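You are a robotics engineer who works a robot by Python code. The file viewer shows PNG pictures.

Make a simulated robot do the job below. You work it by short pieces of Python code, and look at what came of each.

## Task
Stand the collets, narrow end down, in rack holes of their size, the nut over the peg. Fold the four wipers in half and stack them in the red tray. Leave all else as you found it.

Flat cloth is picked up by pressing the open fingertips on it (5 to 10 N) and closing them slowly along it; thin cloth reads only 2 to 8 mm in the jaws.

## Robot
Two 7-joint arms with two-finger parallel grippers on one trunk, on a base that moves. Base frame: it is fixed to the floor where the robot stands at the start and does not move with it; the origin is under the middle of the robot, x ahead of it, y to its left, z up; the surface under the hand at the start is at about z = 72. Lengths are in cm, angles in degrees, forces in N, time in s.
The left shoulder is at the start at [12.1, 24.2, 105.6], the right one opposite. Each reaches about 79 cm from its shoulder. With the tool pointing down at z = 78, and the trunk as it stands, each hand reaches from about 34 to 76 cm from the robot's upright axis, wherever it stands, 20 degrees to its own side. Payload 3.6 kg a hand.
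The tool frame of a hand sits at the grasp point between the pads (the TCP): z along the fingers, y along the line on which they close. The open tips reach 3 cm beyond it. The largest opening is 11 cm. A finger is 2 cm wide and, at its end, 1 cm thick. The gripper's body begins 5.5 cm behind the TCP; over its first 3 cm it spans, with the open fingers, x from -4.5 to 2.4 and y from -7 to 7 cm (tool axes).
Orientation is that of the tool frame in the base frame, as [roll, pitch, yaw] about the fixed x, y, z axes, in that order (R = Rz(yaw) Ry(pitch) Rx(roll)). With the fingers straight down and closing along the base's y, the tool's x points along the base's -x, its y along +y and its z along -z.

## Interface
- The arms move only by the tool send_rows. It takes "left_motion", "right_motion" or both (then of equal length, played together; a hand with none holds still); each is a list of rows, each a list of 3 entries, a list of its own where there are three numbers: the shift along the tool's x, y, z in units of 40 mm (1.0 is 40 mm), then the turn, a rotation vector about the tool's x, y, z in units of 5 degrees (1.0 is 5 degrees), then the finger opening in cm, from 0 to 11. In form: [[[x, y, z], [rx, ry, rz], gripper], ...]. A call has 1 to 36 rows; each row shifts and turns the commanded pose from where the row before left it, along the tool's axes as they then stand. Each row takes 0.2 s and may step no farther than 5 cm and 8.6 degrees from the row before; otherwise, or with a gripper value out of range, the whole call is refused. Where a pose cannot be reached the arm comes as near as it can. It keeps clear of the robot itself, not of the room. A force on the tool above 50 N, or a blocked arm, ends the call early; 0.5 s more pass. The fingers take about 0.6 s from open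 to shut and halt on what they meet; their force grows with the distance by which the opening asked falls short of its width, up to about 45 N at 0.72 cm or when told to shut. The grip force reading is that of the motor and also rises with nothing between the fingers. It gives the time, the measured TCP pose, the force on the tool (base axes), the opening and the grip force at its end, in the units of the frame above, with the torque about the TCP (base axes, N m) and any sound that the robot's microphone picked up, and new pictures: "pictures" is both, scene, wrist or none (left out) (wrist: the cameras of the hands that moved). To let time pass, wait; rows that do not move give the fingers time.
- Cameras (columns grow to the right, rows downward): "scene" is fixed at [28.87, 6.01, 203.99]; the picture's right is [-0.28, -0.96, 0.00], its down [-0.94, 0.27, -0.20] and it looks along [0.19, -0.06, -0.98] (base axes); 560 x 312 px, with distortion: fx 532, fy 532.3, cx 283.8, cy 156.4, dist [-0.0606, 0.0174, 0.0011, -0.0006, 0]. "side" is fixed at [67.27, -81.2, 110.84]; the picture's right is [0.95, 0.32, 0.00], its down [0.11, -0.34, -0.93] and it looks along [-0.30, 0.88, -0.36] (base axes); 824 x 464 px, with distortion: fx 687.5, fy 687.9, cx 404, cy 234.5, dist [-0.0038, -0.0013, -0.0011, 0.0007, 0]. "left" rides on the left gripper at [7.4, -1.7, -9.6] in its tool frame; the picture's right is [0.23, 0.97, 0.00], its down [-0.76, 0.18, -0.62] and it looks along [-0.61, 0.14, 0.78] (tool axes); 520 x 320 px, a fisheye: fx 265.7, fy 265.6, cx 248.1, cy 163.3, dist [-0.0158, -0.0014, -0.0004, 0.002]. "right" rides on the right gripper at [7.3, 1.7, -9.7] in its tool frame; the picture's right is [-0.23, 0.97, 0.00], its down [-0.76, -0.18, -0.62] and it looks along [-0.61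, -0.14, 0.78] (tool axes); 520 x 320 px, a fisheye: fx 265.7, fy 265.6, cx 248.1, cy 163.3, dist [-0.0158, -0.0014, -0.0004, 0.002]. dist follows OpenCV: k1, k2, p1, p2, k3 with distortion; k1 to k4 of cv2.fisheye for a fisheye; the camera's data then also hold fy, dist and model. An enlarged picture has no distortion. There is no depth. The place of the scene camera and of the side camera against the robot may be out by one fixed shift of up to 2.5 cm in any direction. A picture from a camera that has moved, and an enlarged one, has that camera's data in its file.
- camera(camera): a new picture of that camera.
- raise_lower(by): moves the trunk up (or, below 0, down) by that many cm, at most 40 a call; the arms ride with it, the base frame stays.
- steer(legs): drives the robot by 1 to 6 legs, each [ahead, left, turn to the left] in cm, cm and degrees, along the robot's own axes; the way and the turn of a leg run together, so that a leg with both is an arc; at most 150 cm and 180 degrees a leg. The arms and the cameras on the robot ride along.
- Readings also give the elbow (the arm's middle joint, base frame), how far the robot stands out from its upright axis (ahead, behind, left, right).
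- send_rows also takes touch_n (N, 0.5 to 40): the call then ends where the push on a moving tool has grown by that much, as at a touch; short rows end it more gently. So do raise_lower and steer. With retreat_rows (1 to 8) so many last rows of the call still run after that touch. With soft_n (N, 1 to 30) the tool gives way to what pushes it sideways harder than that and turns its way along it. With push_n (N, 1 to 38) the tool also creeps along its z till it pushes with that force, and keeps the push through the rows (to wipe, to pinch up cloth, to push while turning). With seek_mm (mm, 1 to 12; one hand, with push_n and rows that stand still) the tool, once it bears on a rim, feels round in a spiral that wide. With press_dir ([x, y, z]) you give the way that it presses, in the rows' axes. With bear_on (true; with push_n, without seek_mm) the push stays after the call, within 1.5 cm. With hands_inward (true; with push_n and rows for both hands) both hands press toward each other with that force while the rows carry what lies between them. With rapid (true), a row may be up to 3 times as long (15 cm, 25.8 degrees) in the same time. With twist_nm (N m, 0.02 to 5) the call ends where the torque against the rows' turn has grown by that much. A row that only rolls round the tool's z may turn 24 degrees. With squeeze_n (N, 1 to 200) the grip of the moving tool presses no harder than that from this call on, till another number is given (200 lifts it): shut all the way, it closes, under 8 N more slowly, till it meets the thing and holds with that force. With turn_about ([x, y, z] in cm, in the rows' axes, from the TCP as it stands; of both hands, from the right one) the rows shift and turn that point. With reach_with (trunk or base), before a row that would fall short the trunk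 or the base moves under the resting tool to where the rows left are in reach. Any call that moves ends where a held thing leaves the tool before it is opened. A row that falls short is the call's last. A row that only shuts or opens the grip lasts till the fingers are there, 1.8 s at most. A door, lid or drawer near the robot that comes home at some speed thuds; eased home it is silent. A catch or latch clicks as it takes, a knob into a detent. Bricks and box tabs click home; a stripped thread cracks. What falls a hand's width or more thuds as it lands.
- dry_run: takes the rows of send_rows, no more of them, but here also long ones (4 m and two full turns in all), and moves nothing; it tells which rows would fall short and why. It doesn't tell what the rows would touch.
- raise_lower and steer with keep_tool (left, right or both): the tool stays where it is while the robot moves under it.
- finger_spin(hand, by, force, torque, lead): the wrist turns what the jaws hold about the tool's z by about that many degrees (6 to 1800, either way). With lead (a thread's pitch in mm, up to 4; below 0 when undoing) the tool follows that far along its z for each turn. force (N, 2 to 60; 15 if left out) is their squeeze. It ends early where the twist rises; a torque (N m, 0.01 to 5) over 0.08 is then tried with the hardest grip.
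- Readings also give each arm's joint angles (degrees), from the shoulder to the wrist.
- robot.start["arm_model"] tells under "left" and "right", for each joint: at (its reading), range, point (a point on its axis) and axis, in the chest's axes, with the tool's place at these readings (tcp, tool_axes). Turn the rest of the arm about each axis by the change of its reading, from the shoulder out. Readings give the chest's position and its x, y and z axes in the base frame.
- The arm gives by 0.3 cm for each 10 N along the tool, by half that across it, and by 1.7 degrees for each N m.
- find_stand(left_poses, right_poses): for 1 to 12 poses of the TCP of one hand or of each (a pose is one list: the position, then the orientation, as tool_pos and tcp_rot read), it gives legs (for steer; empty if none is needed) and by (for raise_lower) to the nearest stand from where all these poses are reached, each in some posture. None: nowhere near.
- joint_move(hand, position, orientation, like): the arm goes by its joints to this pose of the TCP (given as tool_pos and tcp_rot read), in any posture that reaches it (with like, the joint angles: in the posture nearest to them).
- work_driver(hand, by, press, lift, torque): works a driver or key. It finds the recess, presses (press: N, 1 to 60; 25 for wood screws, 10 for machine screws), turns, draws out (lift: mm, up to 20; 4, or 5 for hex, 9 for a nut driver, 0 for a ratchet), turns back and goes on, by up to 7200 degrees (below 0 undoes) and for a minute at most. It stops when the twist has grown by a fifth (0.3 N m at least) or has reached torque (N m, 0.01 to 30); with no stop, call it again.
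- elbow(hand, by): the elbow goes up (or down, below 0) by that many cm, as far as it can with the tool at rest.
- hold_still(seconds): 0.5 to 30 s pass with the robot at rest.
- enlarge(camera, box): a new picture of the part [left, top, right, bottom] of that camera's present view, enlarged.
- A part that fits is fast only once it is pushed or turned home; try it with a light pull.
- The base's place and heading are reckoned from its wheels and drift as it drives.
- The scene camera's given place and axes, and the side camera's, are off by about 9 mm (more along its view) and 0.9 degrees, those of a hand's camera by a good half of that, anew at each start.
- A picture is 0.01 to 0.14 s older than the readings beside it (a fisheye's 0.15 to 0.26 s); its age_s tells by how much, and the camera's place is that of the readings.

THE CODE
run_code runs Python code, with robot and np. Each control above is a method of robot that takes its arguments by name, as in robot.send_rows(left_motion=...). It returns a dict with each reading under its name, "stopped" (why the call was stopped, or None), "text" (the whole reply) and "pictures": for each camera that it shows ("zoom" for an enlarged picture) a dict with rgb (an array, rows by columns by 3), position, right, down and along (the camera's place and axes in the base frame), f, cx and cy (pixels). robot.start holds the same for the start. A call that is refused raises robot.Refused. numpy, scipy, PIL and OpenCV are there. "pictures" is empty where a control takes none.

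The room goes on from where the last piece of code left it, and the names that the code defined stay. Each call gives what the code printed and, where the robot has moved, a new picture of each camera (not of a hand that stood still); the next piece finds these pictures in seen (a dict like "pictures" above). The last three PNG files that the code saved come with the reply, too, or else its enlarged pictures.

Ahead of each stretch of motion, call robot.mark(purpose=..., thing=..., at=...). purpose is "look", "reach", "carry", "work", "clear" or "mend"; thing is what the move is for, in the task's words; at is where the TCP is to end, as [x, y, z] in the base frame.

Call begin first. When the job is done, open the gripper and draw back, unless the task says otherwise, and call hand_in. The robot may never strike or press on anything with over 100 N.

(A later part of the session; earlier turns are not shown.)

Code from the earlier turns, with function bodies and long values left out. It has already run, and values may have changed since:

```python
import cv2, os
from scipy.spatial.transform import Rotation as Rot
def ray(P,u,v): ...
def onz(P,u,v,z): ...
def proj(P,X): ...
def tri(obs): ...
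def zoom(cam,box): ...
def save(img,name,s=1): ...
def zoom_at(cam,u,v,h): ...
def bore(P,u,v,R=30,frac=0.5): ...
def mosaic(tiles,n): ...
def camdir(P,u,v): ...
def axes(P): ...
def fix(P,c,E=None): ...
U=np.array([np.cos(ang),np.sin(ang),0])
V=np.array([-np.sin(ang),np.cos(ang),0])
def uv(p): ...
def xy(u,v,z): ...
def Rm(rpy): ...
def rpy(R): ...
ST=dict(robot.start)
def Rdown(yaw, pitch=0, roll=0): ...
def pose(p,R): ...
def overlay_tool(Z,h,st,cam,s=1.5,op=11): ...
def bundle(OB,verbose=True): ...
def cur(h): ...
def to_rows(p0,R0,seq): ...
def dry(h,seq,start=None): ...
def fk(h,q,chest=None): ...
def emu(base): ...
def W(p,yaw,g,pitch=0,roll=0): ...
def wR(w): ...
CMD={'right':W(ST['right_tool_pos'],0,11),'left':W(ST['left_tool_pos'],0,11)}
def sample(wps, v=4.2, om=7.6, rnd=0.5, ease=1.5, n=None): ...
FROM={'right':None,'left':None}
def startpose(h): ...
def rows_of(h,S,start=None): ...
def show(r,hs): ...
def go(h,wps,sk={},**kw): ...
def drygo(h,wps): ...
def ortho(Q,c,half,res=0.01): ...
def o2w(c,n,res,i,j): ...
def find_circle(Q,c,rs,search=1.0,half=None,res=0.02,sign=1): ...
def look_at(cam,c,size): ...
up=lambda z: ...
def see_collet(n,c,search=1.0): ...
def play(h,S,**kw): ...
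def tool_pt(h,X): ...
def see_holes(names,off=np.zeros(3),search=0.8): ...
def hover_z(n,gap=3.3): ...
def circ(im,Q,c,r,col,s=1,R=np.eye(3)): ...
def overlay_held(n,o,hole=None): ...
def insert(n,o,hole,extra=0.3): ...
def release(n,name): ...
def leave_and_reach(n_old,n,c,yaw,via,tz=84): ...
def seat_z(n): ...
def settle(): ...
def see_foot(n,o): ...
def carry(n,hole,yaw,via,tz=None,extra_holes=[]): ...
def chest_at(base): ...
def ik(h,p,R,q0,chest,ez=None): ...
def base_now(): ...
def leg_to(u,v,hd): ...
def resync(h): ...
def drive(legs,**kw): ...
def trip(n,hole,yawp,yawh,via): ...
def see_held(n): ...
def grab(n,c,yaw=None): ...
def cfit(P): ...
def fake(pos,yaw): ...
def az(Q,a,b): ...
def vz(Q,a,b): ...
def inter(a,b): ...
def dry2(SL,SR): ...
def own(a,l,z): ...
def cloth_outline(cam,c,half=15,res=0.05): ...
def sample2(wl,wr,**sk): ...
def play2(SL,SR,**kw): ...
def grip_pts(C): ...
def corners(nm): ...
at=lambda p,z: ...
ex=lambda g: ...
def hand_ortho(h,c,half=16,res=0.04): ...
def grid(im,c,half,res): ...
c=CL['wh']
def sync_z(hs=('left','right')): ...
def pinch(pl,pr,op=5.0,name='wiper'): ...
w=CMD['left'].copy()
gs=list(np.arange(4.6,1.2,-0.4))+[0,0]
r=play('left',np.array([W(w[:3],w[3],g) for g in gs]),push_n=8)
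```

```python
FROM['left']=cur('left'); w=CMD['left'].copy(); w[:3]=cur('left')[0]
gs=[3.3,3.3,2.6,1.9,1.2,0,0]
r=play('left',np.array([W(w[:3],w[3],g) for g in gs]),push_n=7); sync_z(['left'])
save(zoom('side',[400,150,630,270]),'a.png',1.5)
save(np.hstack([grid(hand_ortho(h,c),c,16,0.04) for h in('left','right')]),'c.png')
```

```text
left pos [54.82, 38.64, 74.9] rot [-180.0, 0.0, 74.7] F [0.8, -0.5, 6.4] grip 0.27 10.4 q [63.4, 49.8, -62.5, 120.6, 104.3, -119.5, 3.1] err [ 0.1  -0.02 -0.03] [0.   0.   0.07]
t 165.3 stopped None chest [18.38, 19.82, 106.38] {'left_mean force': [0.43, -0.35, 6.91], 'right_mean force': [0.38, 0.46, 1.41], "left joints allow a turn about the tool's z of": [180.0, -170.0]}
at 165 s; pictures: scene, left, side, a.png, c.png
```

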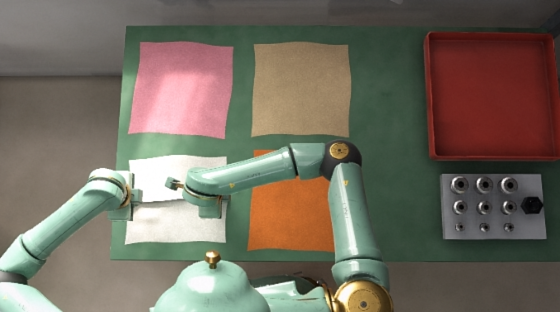

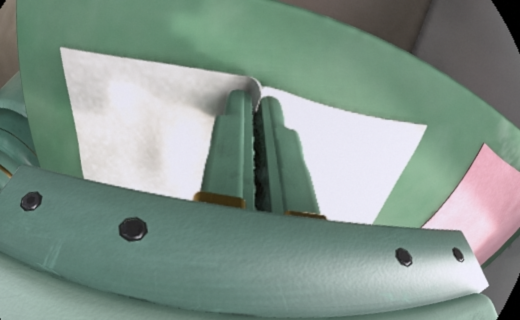

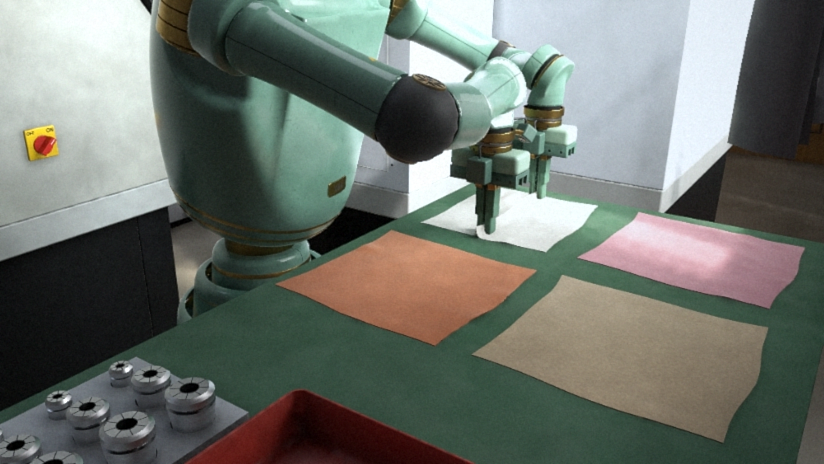

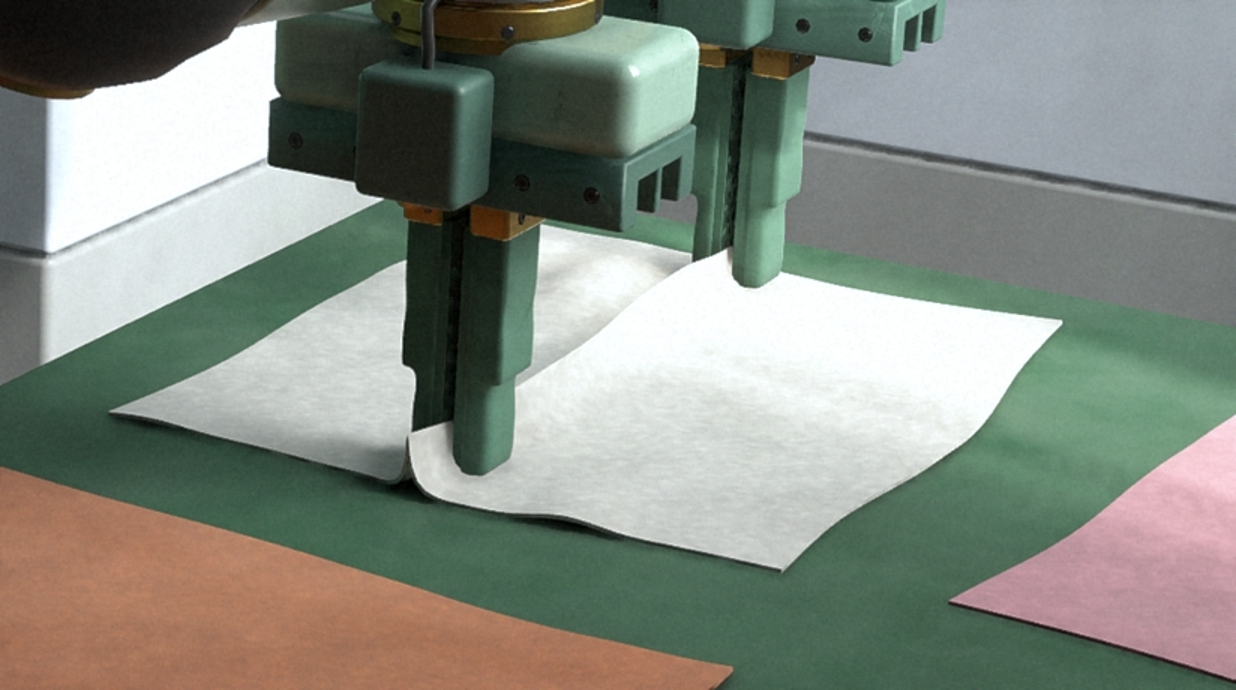

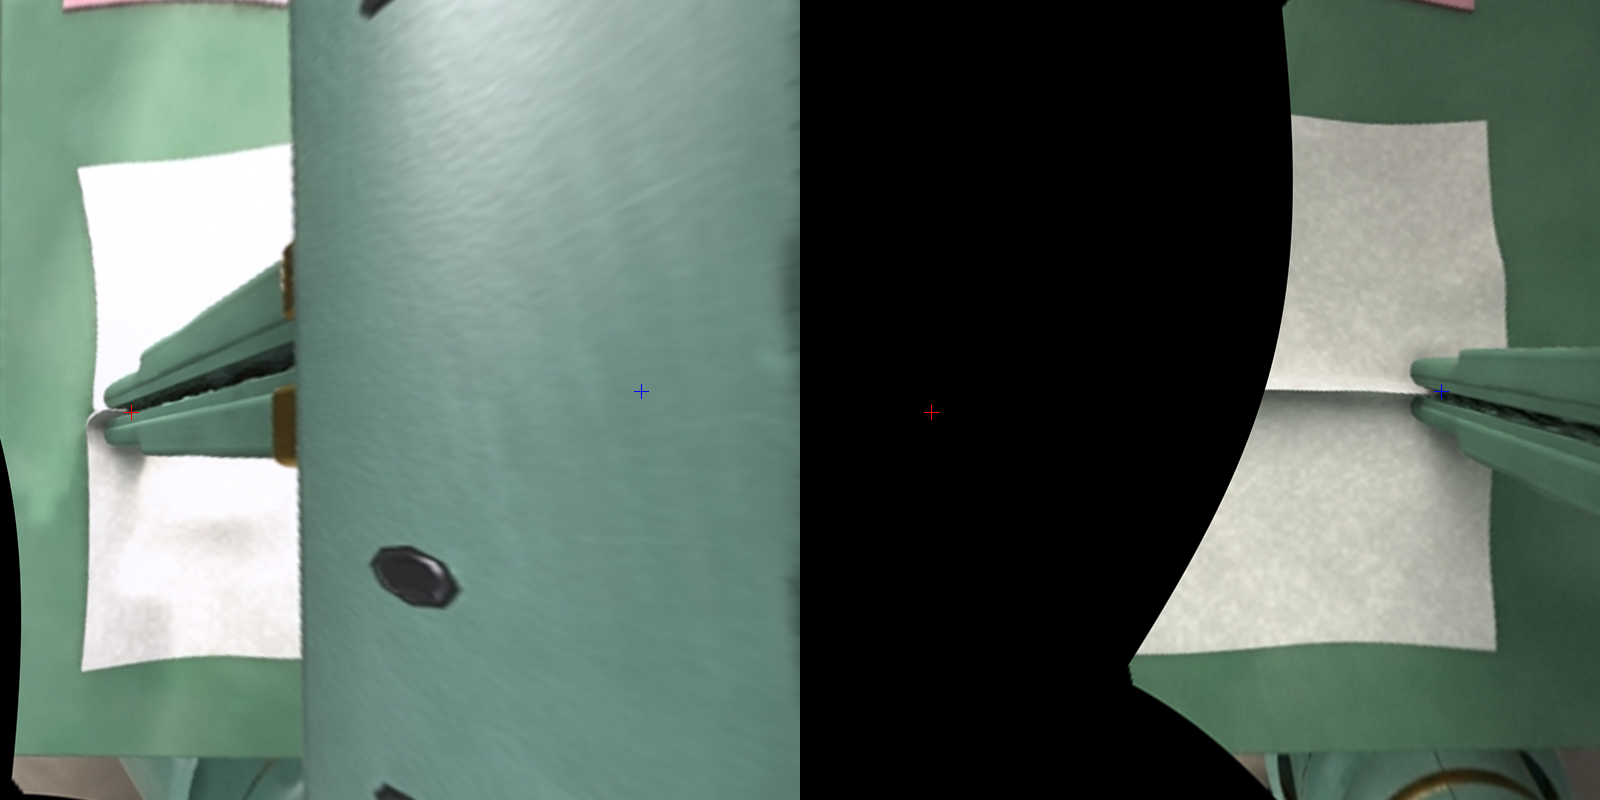

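```python
FROM['right']=cur('right'); CMD['right'][:3]=cur('right')[0]
a,b=CMD['left'].copy(),CMD['right'].copy()
robot.mark(purpose='work',thing='white wiper',at=[float(x) for x in b[:3]+up(17.5)])
SL,SR=sample2([W(a[:3]+up(17.5),a[3],0)],[W(b[:3]+up(17.5),b[3],0)],v=2.2,ease=2.5)
r=play2(SL,SR)
save(zoom('side',[400,60,630,270]),'a.png',1.5)
```

```text
left pos [54.77, 38.66, 92.11] rot [-179.9, 0.1, 74.8] F [0.3, -0.5, 0.0] grip 0.27 10.8 q [96.8, 52.7, -67.7, 124.7, 143.1, -133.4, 20.6] err [ 0.05  0.   -0.29] [-0.07  0.12  0.17]
right pos [50.12, 18.85, 92.72] rot [179.9, 0.2, 74.6] F [0.5, 0.4, -0.2] grip 0.21 44.7 q [106.7, 9.5, -79.2, 108.2, -130.1, 125.0, -24.5] err [ 0.07  0.04 -0.03] [-0.22 -0.04 -0.03]
t 168.0 stopped None chest [18.5, 19.81, 106.26] {"left joints allow a turn about the tool's z of": [210.0, -190.0], "right joints allow a turn about the tool's z of": [220.0, -160.0]}
elbows [ 25.89  74.87 103.42] [ 49.72   4.27 106.5 ]
at 168 s; pictures: scene, right, left, side, a.png
```

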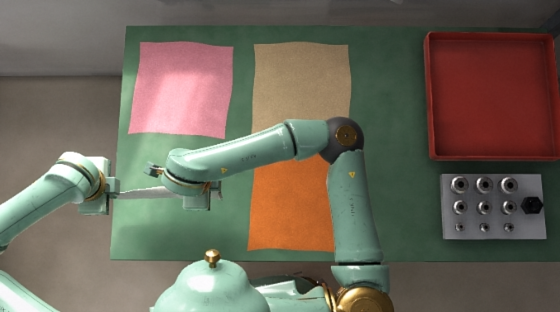

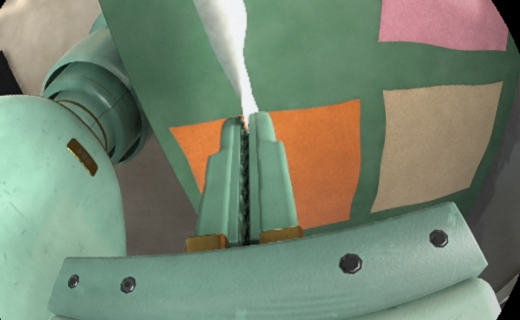

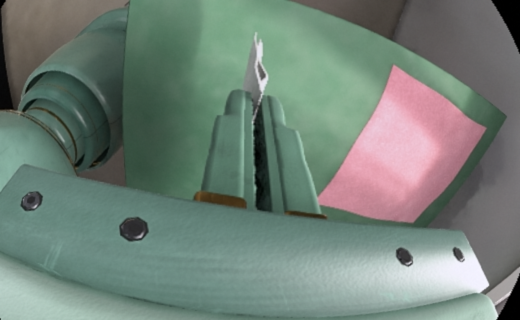

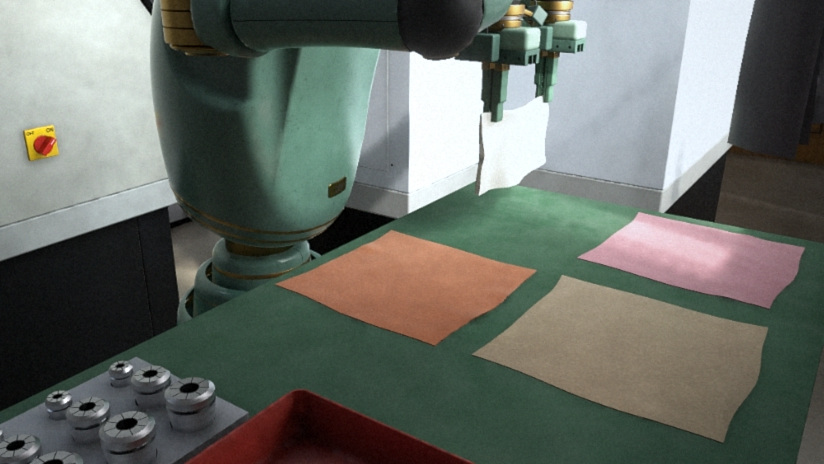

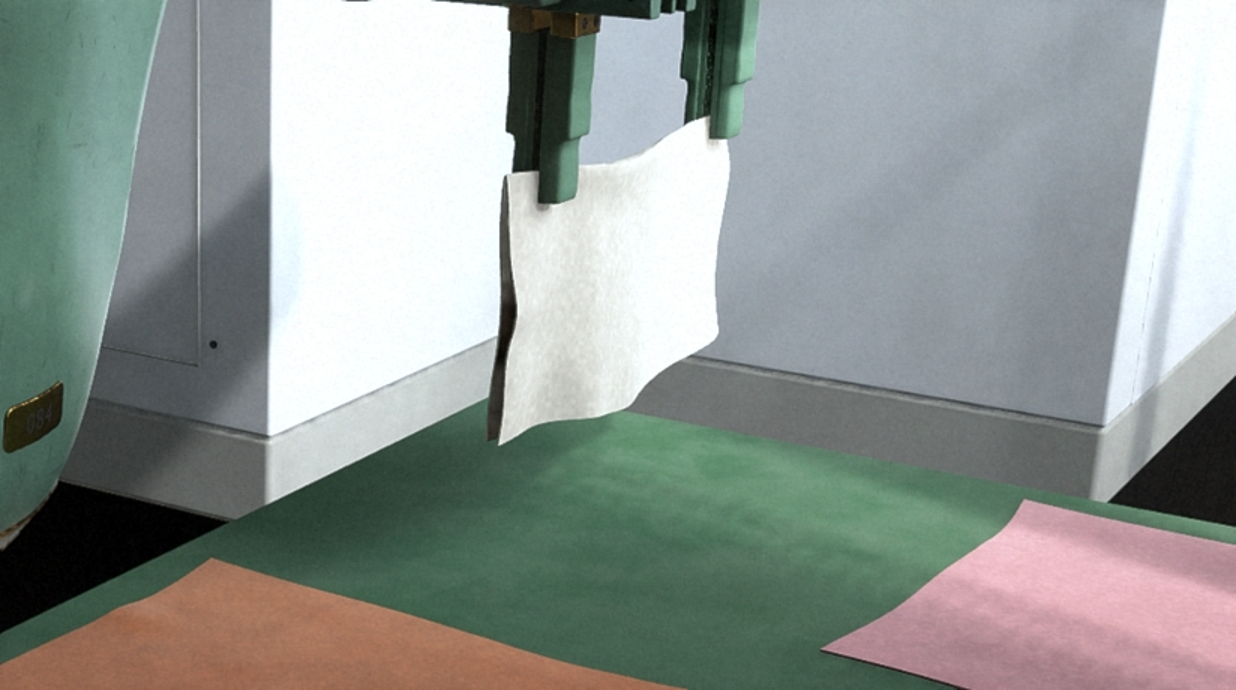

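```python
def own_frame():
    b,cpos,hd=base_now(); Rb=Rm([0,0,hd]); b0=cpos-Rb@[10.2,0,0]; b0[2]=0; return b0,Rb,hd
b0,Rb,hd=own_frame()
TRAYV=-38.1; STAND=(3,-34,-15.9)
pl=b0+Rb@[66-0.2,TRAYV-STAND[1]+10.25,93.2]; pr=b0+Rb@[66+0.2,TRAYV-STAND[1]-10.25,93.5]
SL,SR=sample2([W(pl,hd-90,0)],[W(pr,hd-90,0)],v=3.0,ease=2.5)
print(dry2(SL,SR))
robot.mark(purpose='carry',thing='white wiper',at=[float(x) for x in xy(60,TRAYV-10.25,76)])
r=play2(SL,SR)
lg=leg_to(*STAND); print(lg)
if not r['stopped'] and min(r['left_grip_width'],r['right_grip_width'])>0.1:
    r=drive([lg]); print(uv(np.array(r['left_elbow'])),uv(np.array(r['right_elbow'])),uv(cur('left')[0]),uv(cur('right')[0]))
```

```text
every row is in reach
left pos [74.42, 20.91, 92.97] rot [179.8, 0.0, 84.8] F [0.1, -0.1, 0.2] grip 0.27 10.8 q [102.6, 3.0, -65.6, 49.3, 120.2, -133.7, 2.2] err [-0.01 -0.03 -0.23] [-0.02 -0.2  -0.05]
right pos [73.0, 0.49, 93.47] rot [179.9, 0.0, 84.6] F [0.2, 0.2, 0.0] grip 0.21 45.4 q [114.0, 17.3, -91.9, 57.4, -122.5, 115.7, -88.0] err [ 0.01  0.   -0.03] [-0.01 -0.1  -0.25]
t 171.8 stopped None chest [18.4, 19.83, 106.44] {"left joints allow a turn about the tool's z of": [180.0, -190.0], "right joints allow a turn about the tool's z of": [270.0, -80.0]}
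elbows [ 40.55  53.03 105.19] [ 49.59  -0.01 109.99]
[-4.516803778742482, -56.11609544522393, -10.748105386358858]
left pos [59.32, -44.56, 92.95] rot [179.8, 0.0, 75.5] F [0.0, 0.0, 0.1] grip 0.27 10.6 q [102.6, 3.0, -65.6, 49.3, 120.1, -133.6, 2.2] err [0. 0. 0.] [-0.05 -0.19 -0.  ]
right pos [54.64, -64.52, 93.42] rot [179.9, 0.0, 75.4] F [0.2, 0.5, -0.3] grip 0.21 44.7 q [114.0, 17.4, -91.9, 57.6, -122.5, 115.7, -88.1] err [0. 0. 0.] [-0.03 -0.1  -0.  ]
t 175.3 stopped None chest [3.89, -36.63, 106.43] {}
[-6.32, -34.14, -14.1] [72.0, 31.0, 31.0, 38.0]
[ 46.37 -10.18 105.19] [ 46.75 -64.04 110.  ] [ 69.26 -26.6   92.95] [ 70.23 -47.08  93.42]
at 175 s; pictures: scene, right, left, side
```

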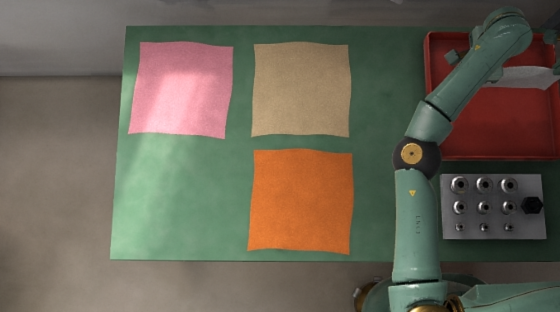

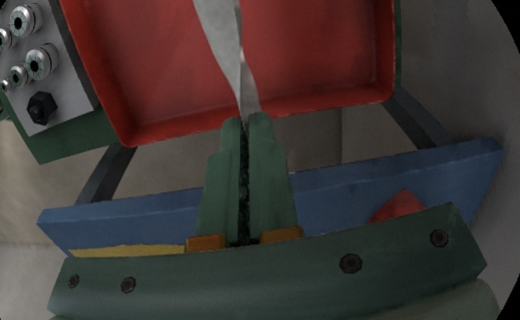

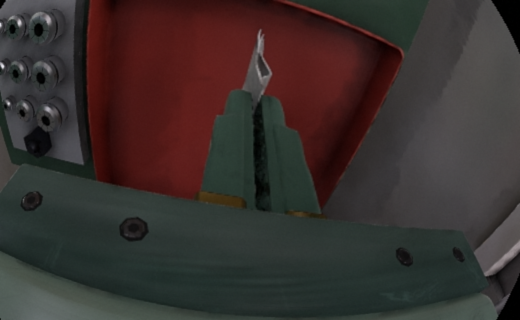

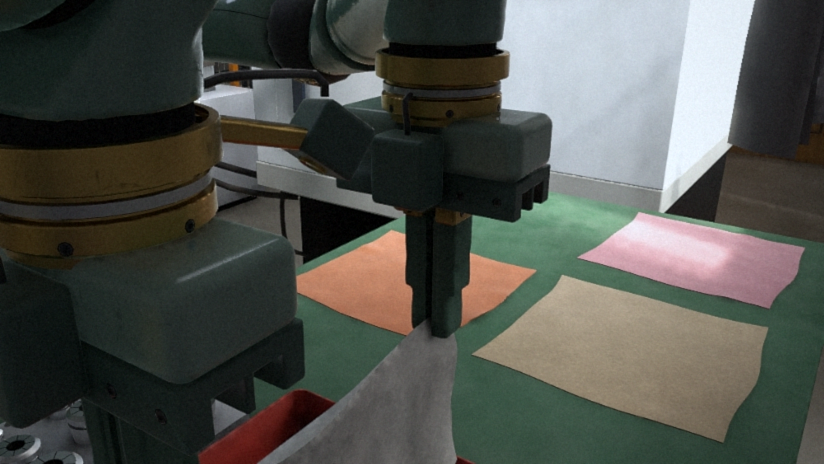

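```python
settle()
TC=xy(68.9,-38.1,76.9)
def tray_view(z=76.9,half=19,res=0.05):
    c=at(TC,z); out=[]
    for h in('left','right'):
        im=grid(hand_ortho(h,c,half,res),c,half,res); im=(255*(im/255.)**0.65).astype(np.uint8); n=len(im); k=int(16.1/res)
        cv2.rectangle(im,(n//2-k,n//2-k),(n//2+k,n//2+k),(255,255,0),1); out.append(im)
    return np.hstack(out)
save(tray_view(),'a.png')
```

```text
at 177 s; pictures: scene, side, a.png
```

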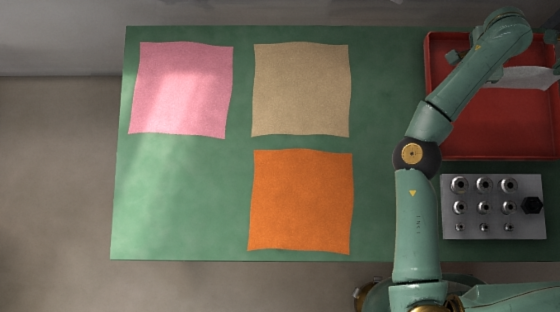

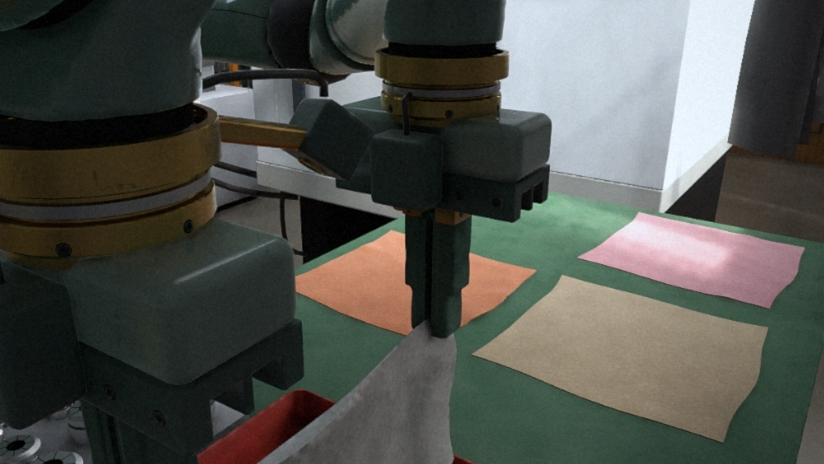

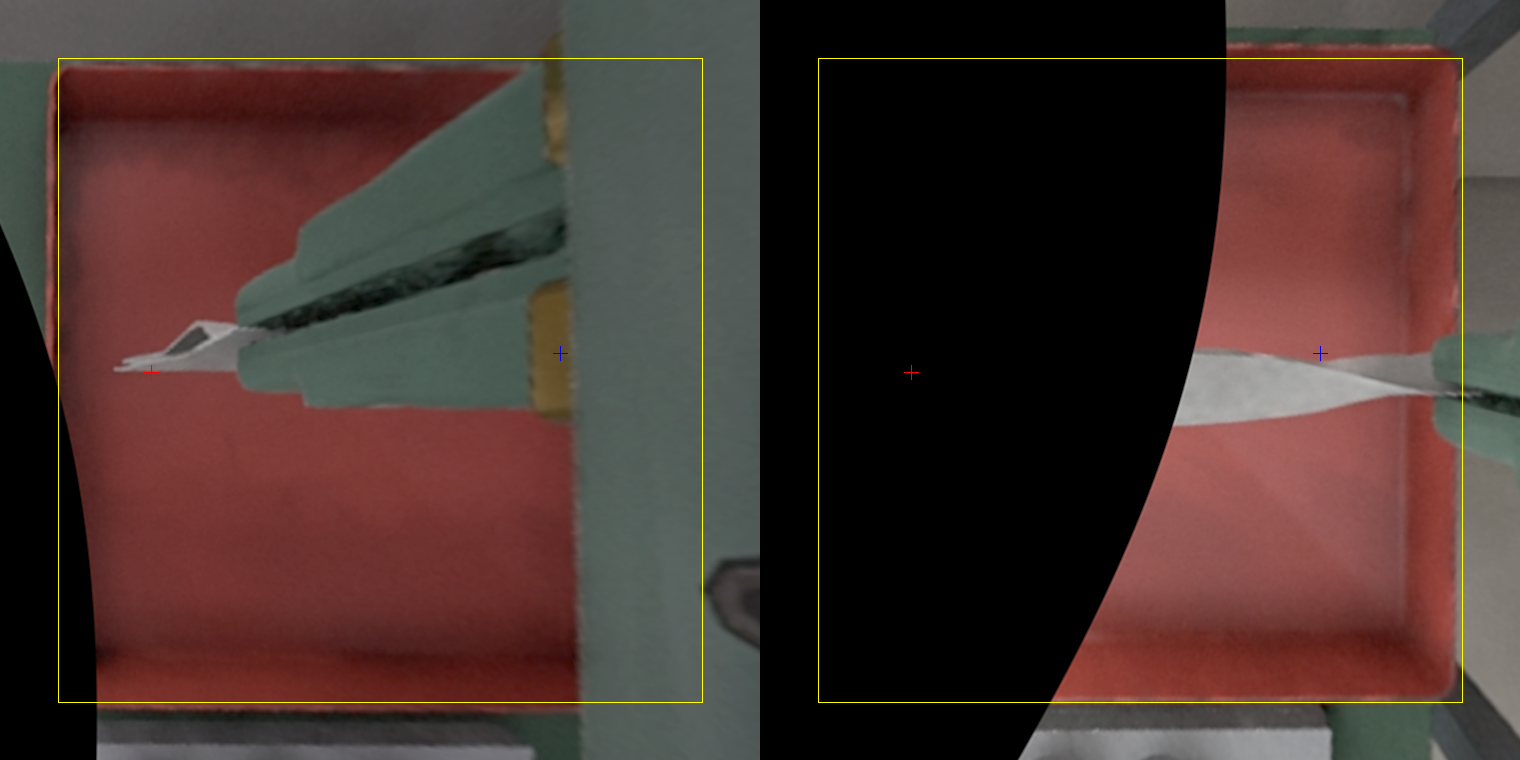

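```python
def jac(h,q,ch):
    p,R,_=fk(h,q,ch); J=np.zeros((6,7))
    for j in range(7):
        d=np.zeros(7); d[j]=0.01; p2,R2,_=fk(h,q+d,ch); J[:,j]=np.r_[p2-p,np.degrees(Rot.from_matrix(R2@R.T).as_rotvec())]/0.01
    return p,R,J
def predict(h,S,q=None):
    ch=(np.array(ST['chest position']),np.array(ST['chest axes']).T); q=np.array(ST[h+'_joint angles'] if q is None else q,float); out=[]
    for w in S:
        for _ in range(4):
            p,R,J=jac(h,q,ch); e=np.r_[w[:3]-p,np.degrees(Rot.from_matrix(wR(w)@R.T).as_rotvec())]; q=q+np.linalg.pinv(J)@e
        out.append((q.copy(),uv(fk(h,q,ch)[2][3])))
    return out
def tipW(u,v,ztip,yaw,g,roll):
    R=Rdown(yaw,0,roll); return W(xy(u,v,ztip)-3*R[:,2],yaw,g,0,roll)
def lay_path(du,dv,dz,floor,u0=74.6,yaw=-105.9):
    prof=[(0.3,14.5,-14),(0,11.8,-18),(-1,10.9,-19),(-3.3,9.6,-20),(-6.3,6.9,-22),(-9.2,4.0,-24),(-11.2,1.9,-25),(-11.7,1.3,-25)]
    return [tipW(u0+a+du,TRAYV+dv,floor+h+dz,yaw,0,ro) for a,h,ro in prof]
WL=lay_path(-0.45,10.25+0.45,-0.25,72.3); WR=lay_path(0.45,-10.25+0.45,0.35,72.3)
SL,SR=sample2(WL,WR,v=1.3,om=3.5,rnd=0.6,ease=2); print(len(SL),dry2(SL,SR))
for q,e in predict('right',SR)[::3]+predict('right',SR)[-1:]: print(q.round(0),e)
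print(predict('left',SL)[-1])
```

```text
21 every row is in reach
[ 114.   17.  -92.   57. -123.  115.  -88.] [ 46.82 -64.   109.79]
[ 110.   19.  -89.   59. -127.  105.  -81.] [ 46.83 -64.79 108.  ]
[ 105.   22.  -88.   67. -133.   95.  -72.] [ 46.47 -66.57 105.5 ]
[ 102.   27.  -88.   80. -137.   93.  -62.] [ 45.51 -69.33 103.91]
[  99.   31.  -89.   90. -142.   91.  -54.] [ 44.54 -71.33 102.49]
[  96.   34.  -91.   98. -148.   90.  -47.] [ 43.61 -72.76 100.96]
[  92.   36.  -93.  104. -154.   89.  -41.] [ 42.74 -73.73  99.41]
[  91.   37.  -93.  105. -156.   89.  -39.] [ 42.48 -73.95  98.88]
(array([  76.78,   20.63,  -76.38,   98.08,   73.12, -106.03,   14.18]), array([41.45, -0.96, 91.69]))
at 177 s; pictures: scene, side
```

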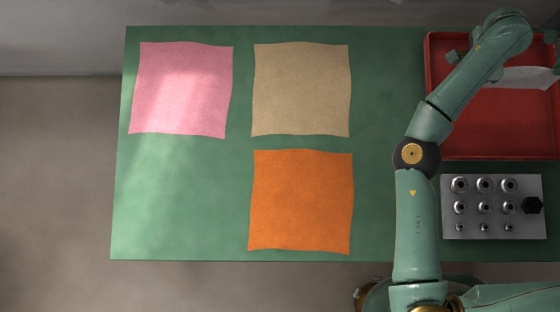

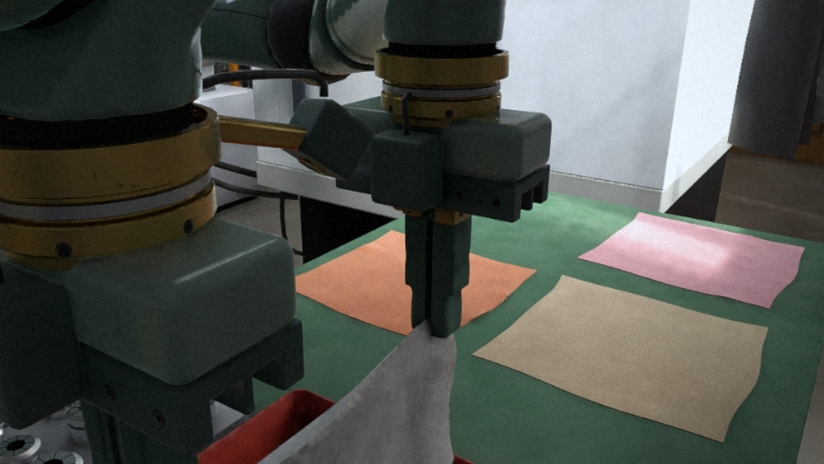

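```python
SL,SR=sample2(WL[:5],WR[:5],v=1.3,om=3.5,rnd=0.6,ease=2)
r=play2(SL,SR)
save(tray_view(72.5),'a.png')
```

```text
left pos [56.74, -44.7, 81.7] rot [157.6, -0.1, 74.2] F [-0.1, -0.4, 0.2] grip 0.27 10.6 q [84.6, 15.7, -71.2, 84.8, 82.8, -108.3, 5.5] err [ 0.07 -0.07 -0.03] [-0.01 -0.41  0.1 ]
right pos [51.91, -64.58, 82.31] rot [157.9, 0.0, 74.2] F [0.6, 0.8, 0.7] grip 0.21 45.3 q [98.9, 32.4, -90.5, 92.5, -143.0, 90.4, -51.8] err [-0.01  0.01 -0.02] [-0.03 -0.1   0.1 ]
t 179.9 stopped None chest [3.88, -36.66, 106.43] {"left joints allow a turn about the tool's z of": [170.0, -170.0], "right joints allow a turn about the tool's z of": [240.0, -140.0]}
elbows [43.82 -3.43 95.48] [ 44.27 -71.84 102.41]
at 180 s; pictures: scene, right, left, side, a.png
```

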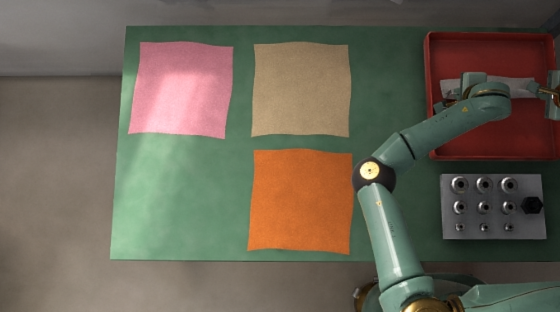

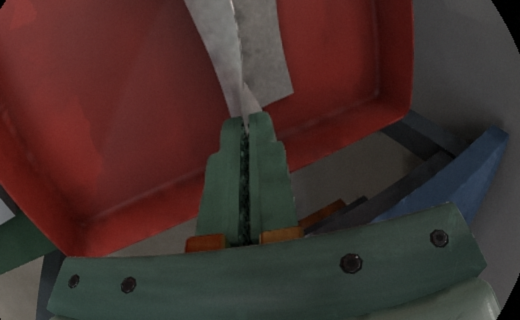

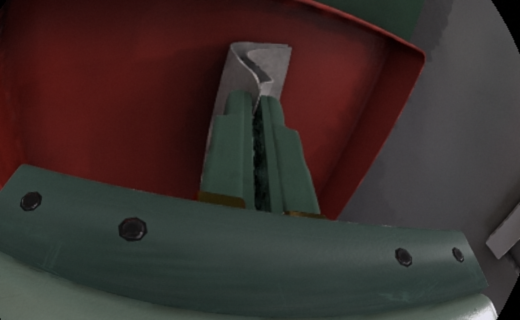

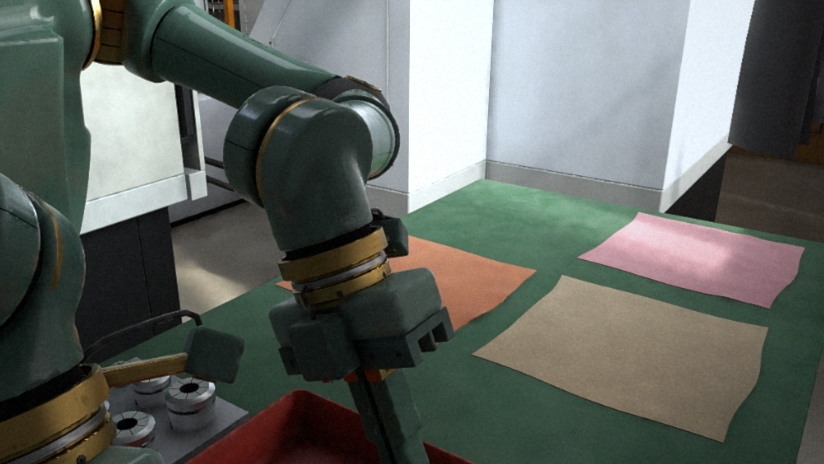

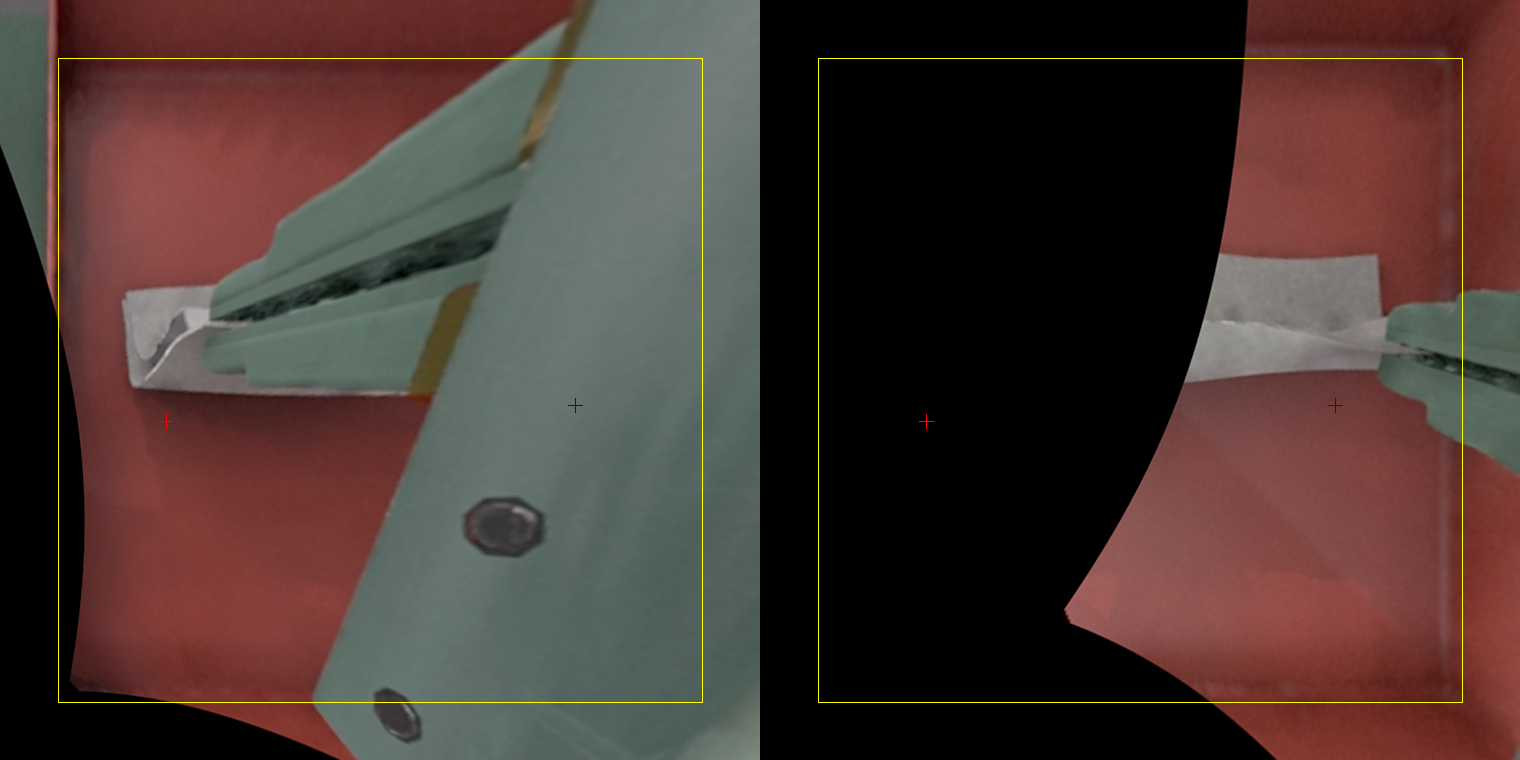

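```python
SL,SR=sample2(WL[5:],WR[5:],v=1.3,om=3.5,rnd=0.6,ease=2)
r=play2(SL,SR)
if not r['stopped']:
    a,b=CMD['left'].copy(),CMD['right'].copy(); a[6]=b[6]=2.0
    robot.mark(purpose='clear',thing='white wiper',at=[float(x) for x in b[:3]+up(10)])
    r=play2([a,a],[b,b])
save((255*(zoom('left',[150,10,360,170])['rgb']/255.)**0.6),'b.png',1.6)
save(tray_view(72.5),'a.png')
```

```text
left pos [51.44, -43.17, 76.02] rot [154.8, 0.1, 74.2] F [0.1, -0.3, 0.2] grip 0.27 10.8 q [76.5, 20.5, -76.1, 98.0, 72.7, -106.1, 14.1] err [ 0.11 -0.06 -0.05] [-0.15 -0.17  0.1 ]
right pos [46.62, -63.06, 76.7] rot [155.2, 0.0, 74.3] F [0.7, 0.4, 0.5] grip 0.21 45.3 q [92.2, 36.7, -94.3, 105.5, -154.7, 88.2, -38.8] err [0.04 0.02 0.03] [0.05 0.19 0.2 ]
t 182.2 stopped None chest [3.88, -36.66, 106.43] {"left joints allow a turn about the tool's z of": [190.0, -200.0], "right joints allow a turn about the tool's z of": [220.0, -170.0]}
elbows [41.37 -1.01 91.59] [ 42.59 -73.96  99.21]
left pos [51.39, -43.15, 76.05] rot [154.8, 0.1, 74.2] F [0.2, -0.4, 0.2] grip 1.98 0.0 q [76.5, 20.5, -76.1, 98.1, 72.8, -106.2, 14.2] err [ 0.06 -0.04 -0.02] [-0.15 -0.17  0.1 ]
right pos [46.64, -63.07, 76.71] rot [154.7, 0.0, 74.3] F [0.5, 0.6, 1.0] grip 2.01 0.0 q [92.1, 36.8, -94.4, 105.7, -155.3, 88.1, -38.5] err [0.06 0.01 0.04] [-0.08 -0.29  0.2 ]
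t 182.9 stopped None chest [3.88, -36.66, 106.43] {'left_mean force': [0.13, -0.39, 0.18], 'right_mean force': [0.51, 0.51, 0.93], "left joints allow a turn about the tool's z of": [190.0, -200.0], "right joints allow a turn about the tool's z of": [220.0, -170.0]}
elbows [41.37 -1.01 91.59] [ 42.48 -73.98  99.2 ]
at 183 s; pictures: scene, right, left, side, b.png, a.png
```

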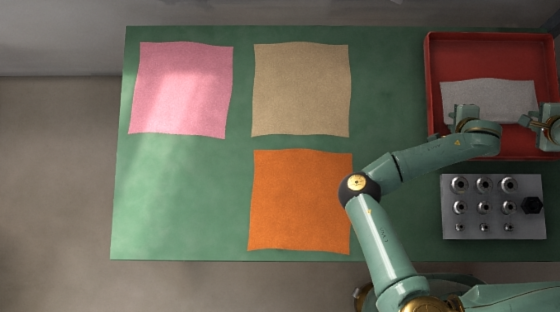

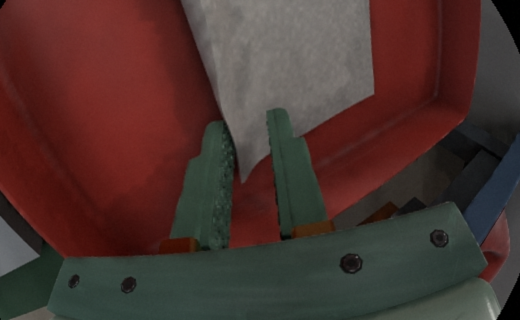

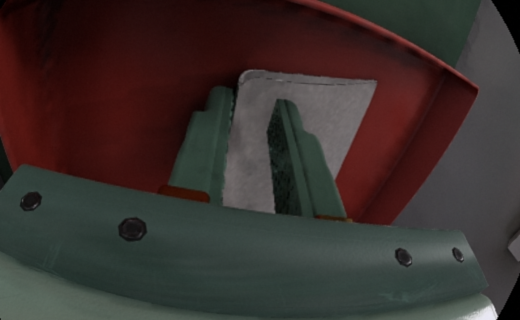

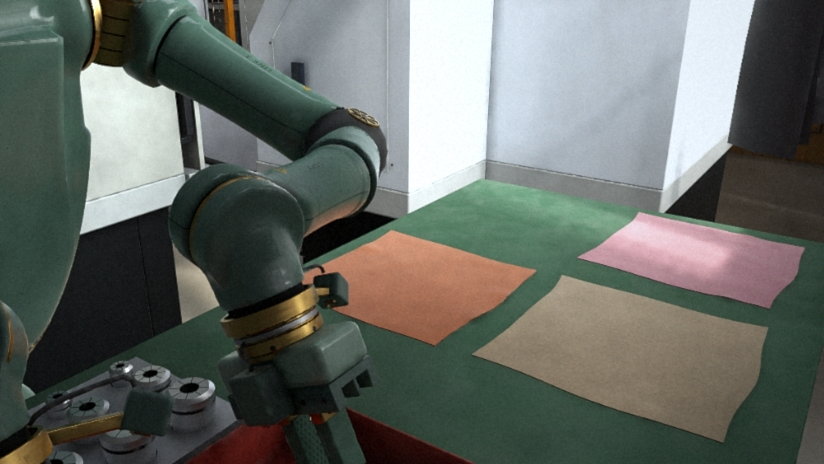

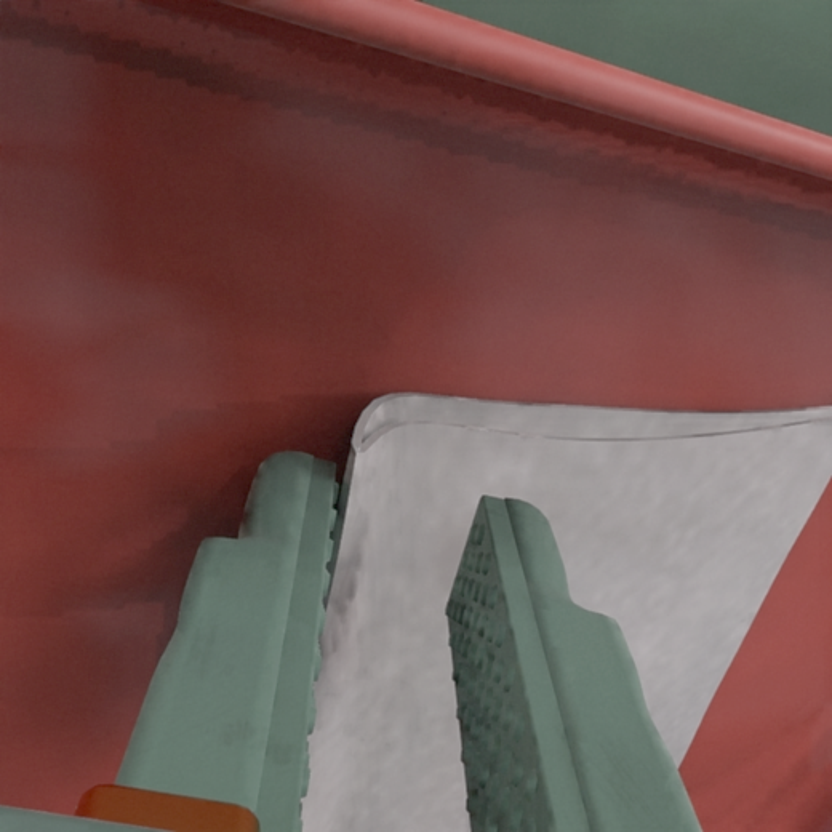

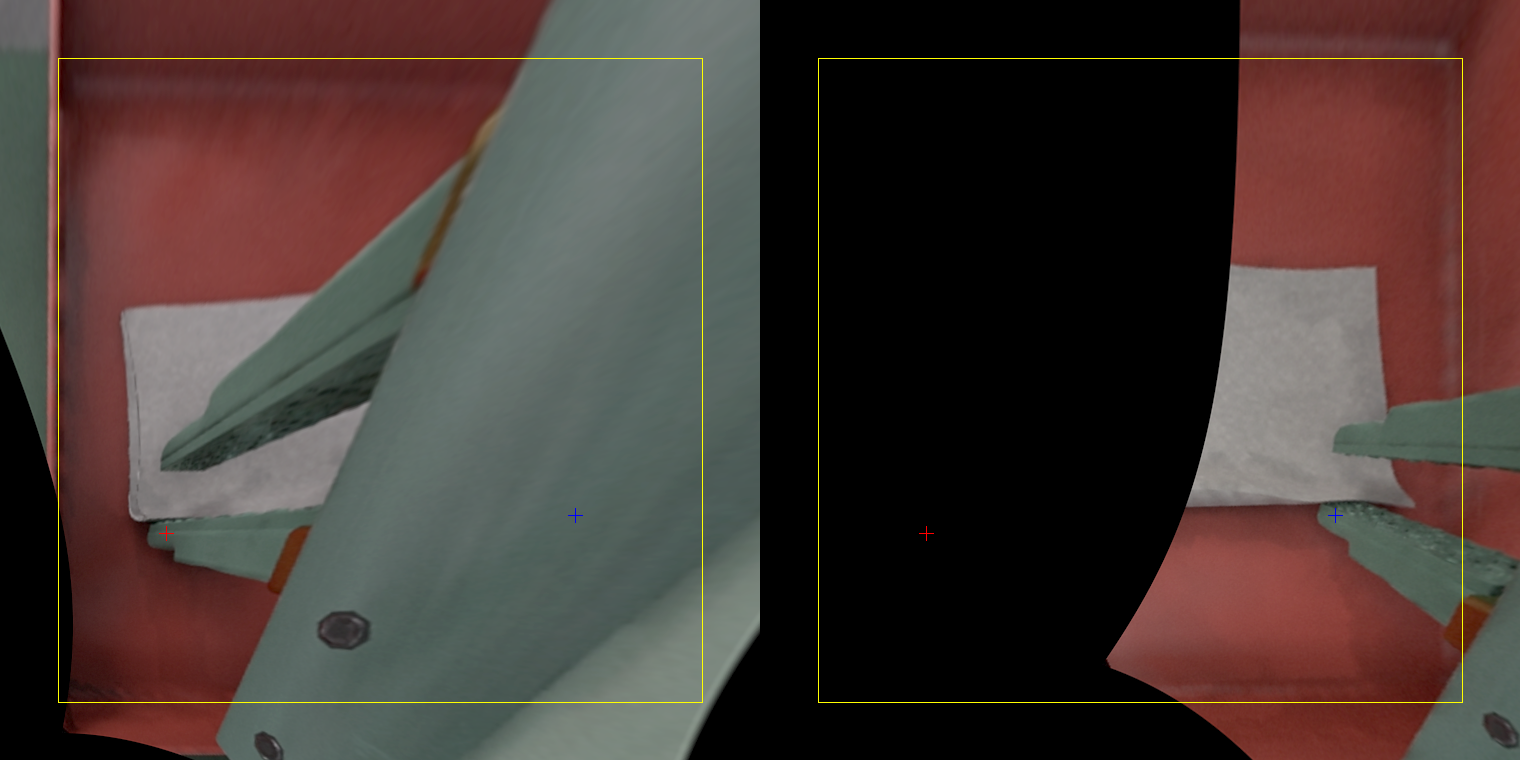

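```python
def retreat(nl,nr,yaw,op=5.0):
    a,b=CMD['left'].copy(),CMD['right'].copy()
    def wps(w,n): return [W(w[:3]-2.2*U+up(0.7),w[3],w[6],0,w[5]),W(w[:3]-2.4*U+up(5),w[3],3,0,w[5]*0.7),W(n,yaw,op)]
    SL,SR=sample2(wps(a,nl),wps(b,nr),v=2.0,om=5,rnd=0.4,ease=2); print(dry2(SL,SR)); return play2(SL,SR)
def next_hover(nm,stand,z=83.5):
    gl,gr_,yw=grip_pts(corners(nm)); b0,Rb,hd=own_frame(); Rs=Rm([0,0,stand[2]]); bs=xy(stand[0],stand[1],0)
    f=lambda p:at(b0+Rb@Rs.T@(p-bs),z)
    return f(gl-0.45*U+0.3*V),f(gr_+0.35*U+0.3*V),yw-stand[2]+hd
STAND_T=(3.5,8,-14.1)
nl,nr,yaw=next_hover('tan',STAND_T); print(uv(nl),uv(nr),yaw)
r=retreat(nl,nr,yaw); settle()
save(tray_view(72.6),'a.png'); save(zoom('scene',[420,50,560,160]),'b.png',2)
```

```text
[ 70.89 -21.69  83.5 ] [ 71.46 -42.29  83.5 ] -106.55044143048674
every row is in reach
left pos [62.28, -40.26, 83.53] rot [179.9, 0.1, 73.6] F [0.1, -0.5, 0.4] grip 4.98 0.1 q [93.1, 8.0, -65.5, 48.6, 106.3, -120.4, -14.8] err [0.04 0.02 0.03] [-0.12 -0.07  0.15]
right pos [57.12, -60.23, 83.49] rot [180.0, 0.0, 73.5] F [-0.1, 0.2, 0.0] grip 5.02 0.0 q [103.8, 7.4, -92.8, 46.1, -122.3, 104.1, -81.9] err [-0.02  0.02 -0.01] [-0.   -0.    0.05]
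t 185.8 stopped None chest [3.89, -36.66, 106.43] {"left joints allow a turn about the tool's z of": [160.0, -190.0], "right joints allow a turn about the tool's z of": [260.0, -90.0]}
elbows [ 45.7   -7.46 100.01] [ 47.57 -58.62 104.51]
at 186 s; pictures: scene, right, left, side, a.png, b.png
```

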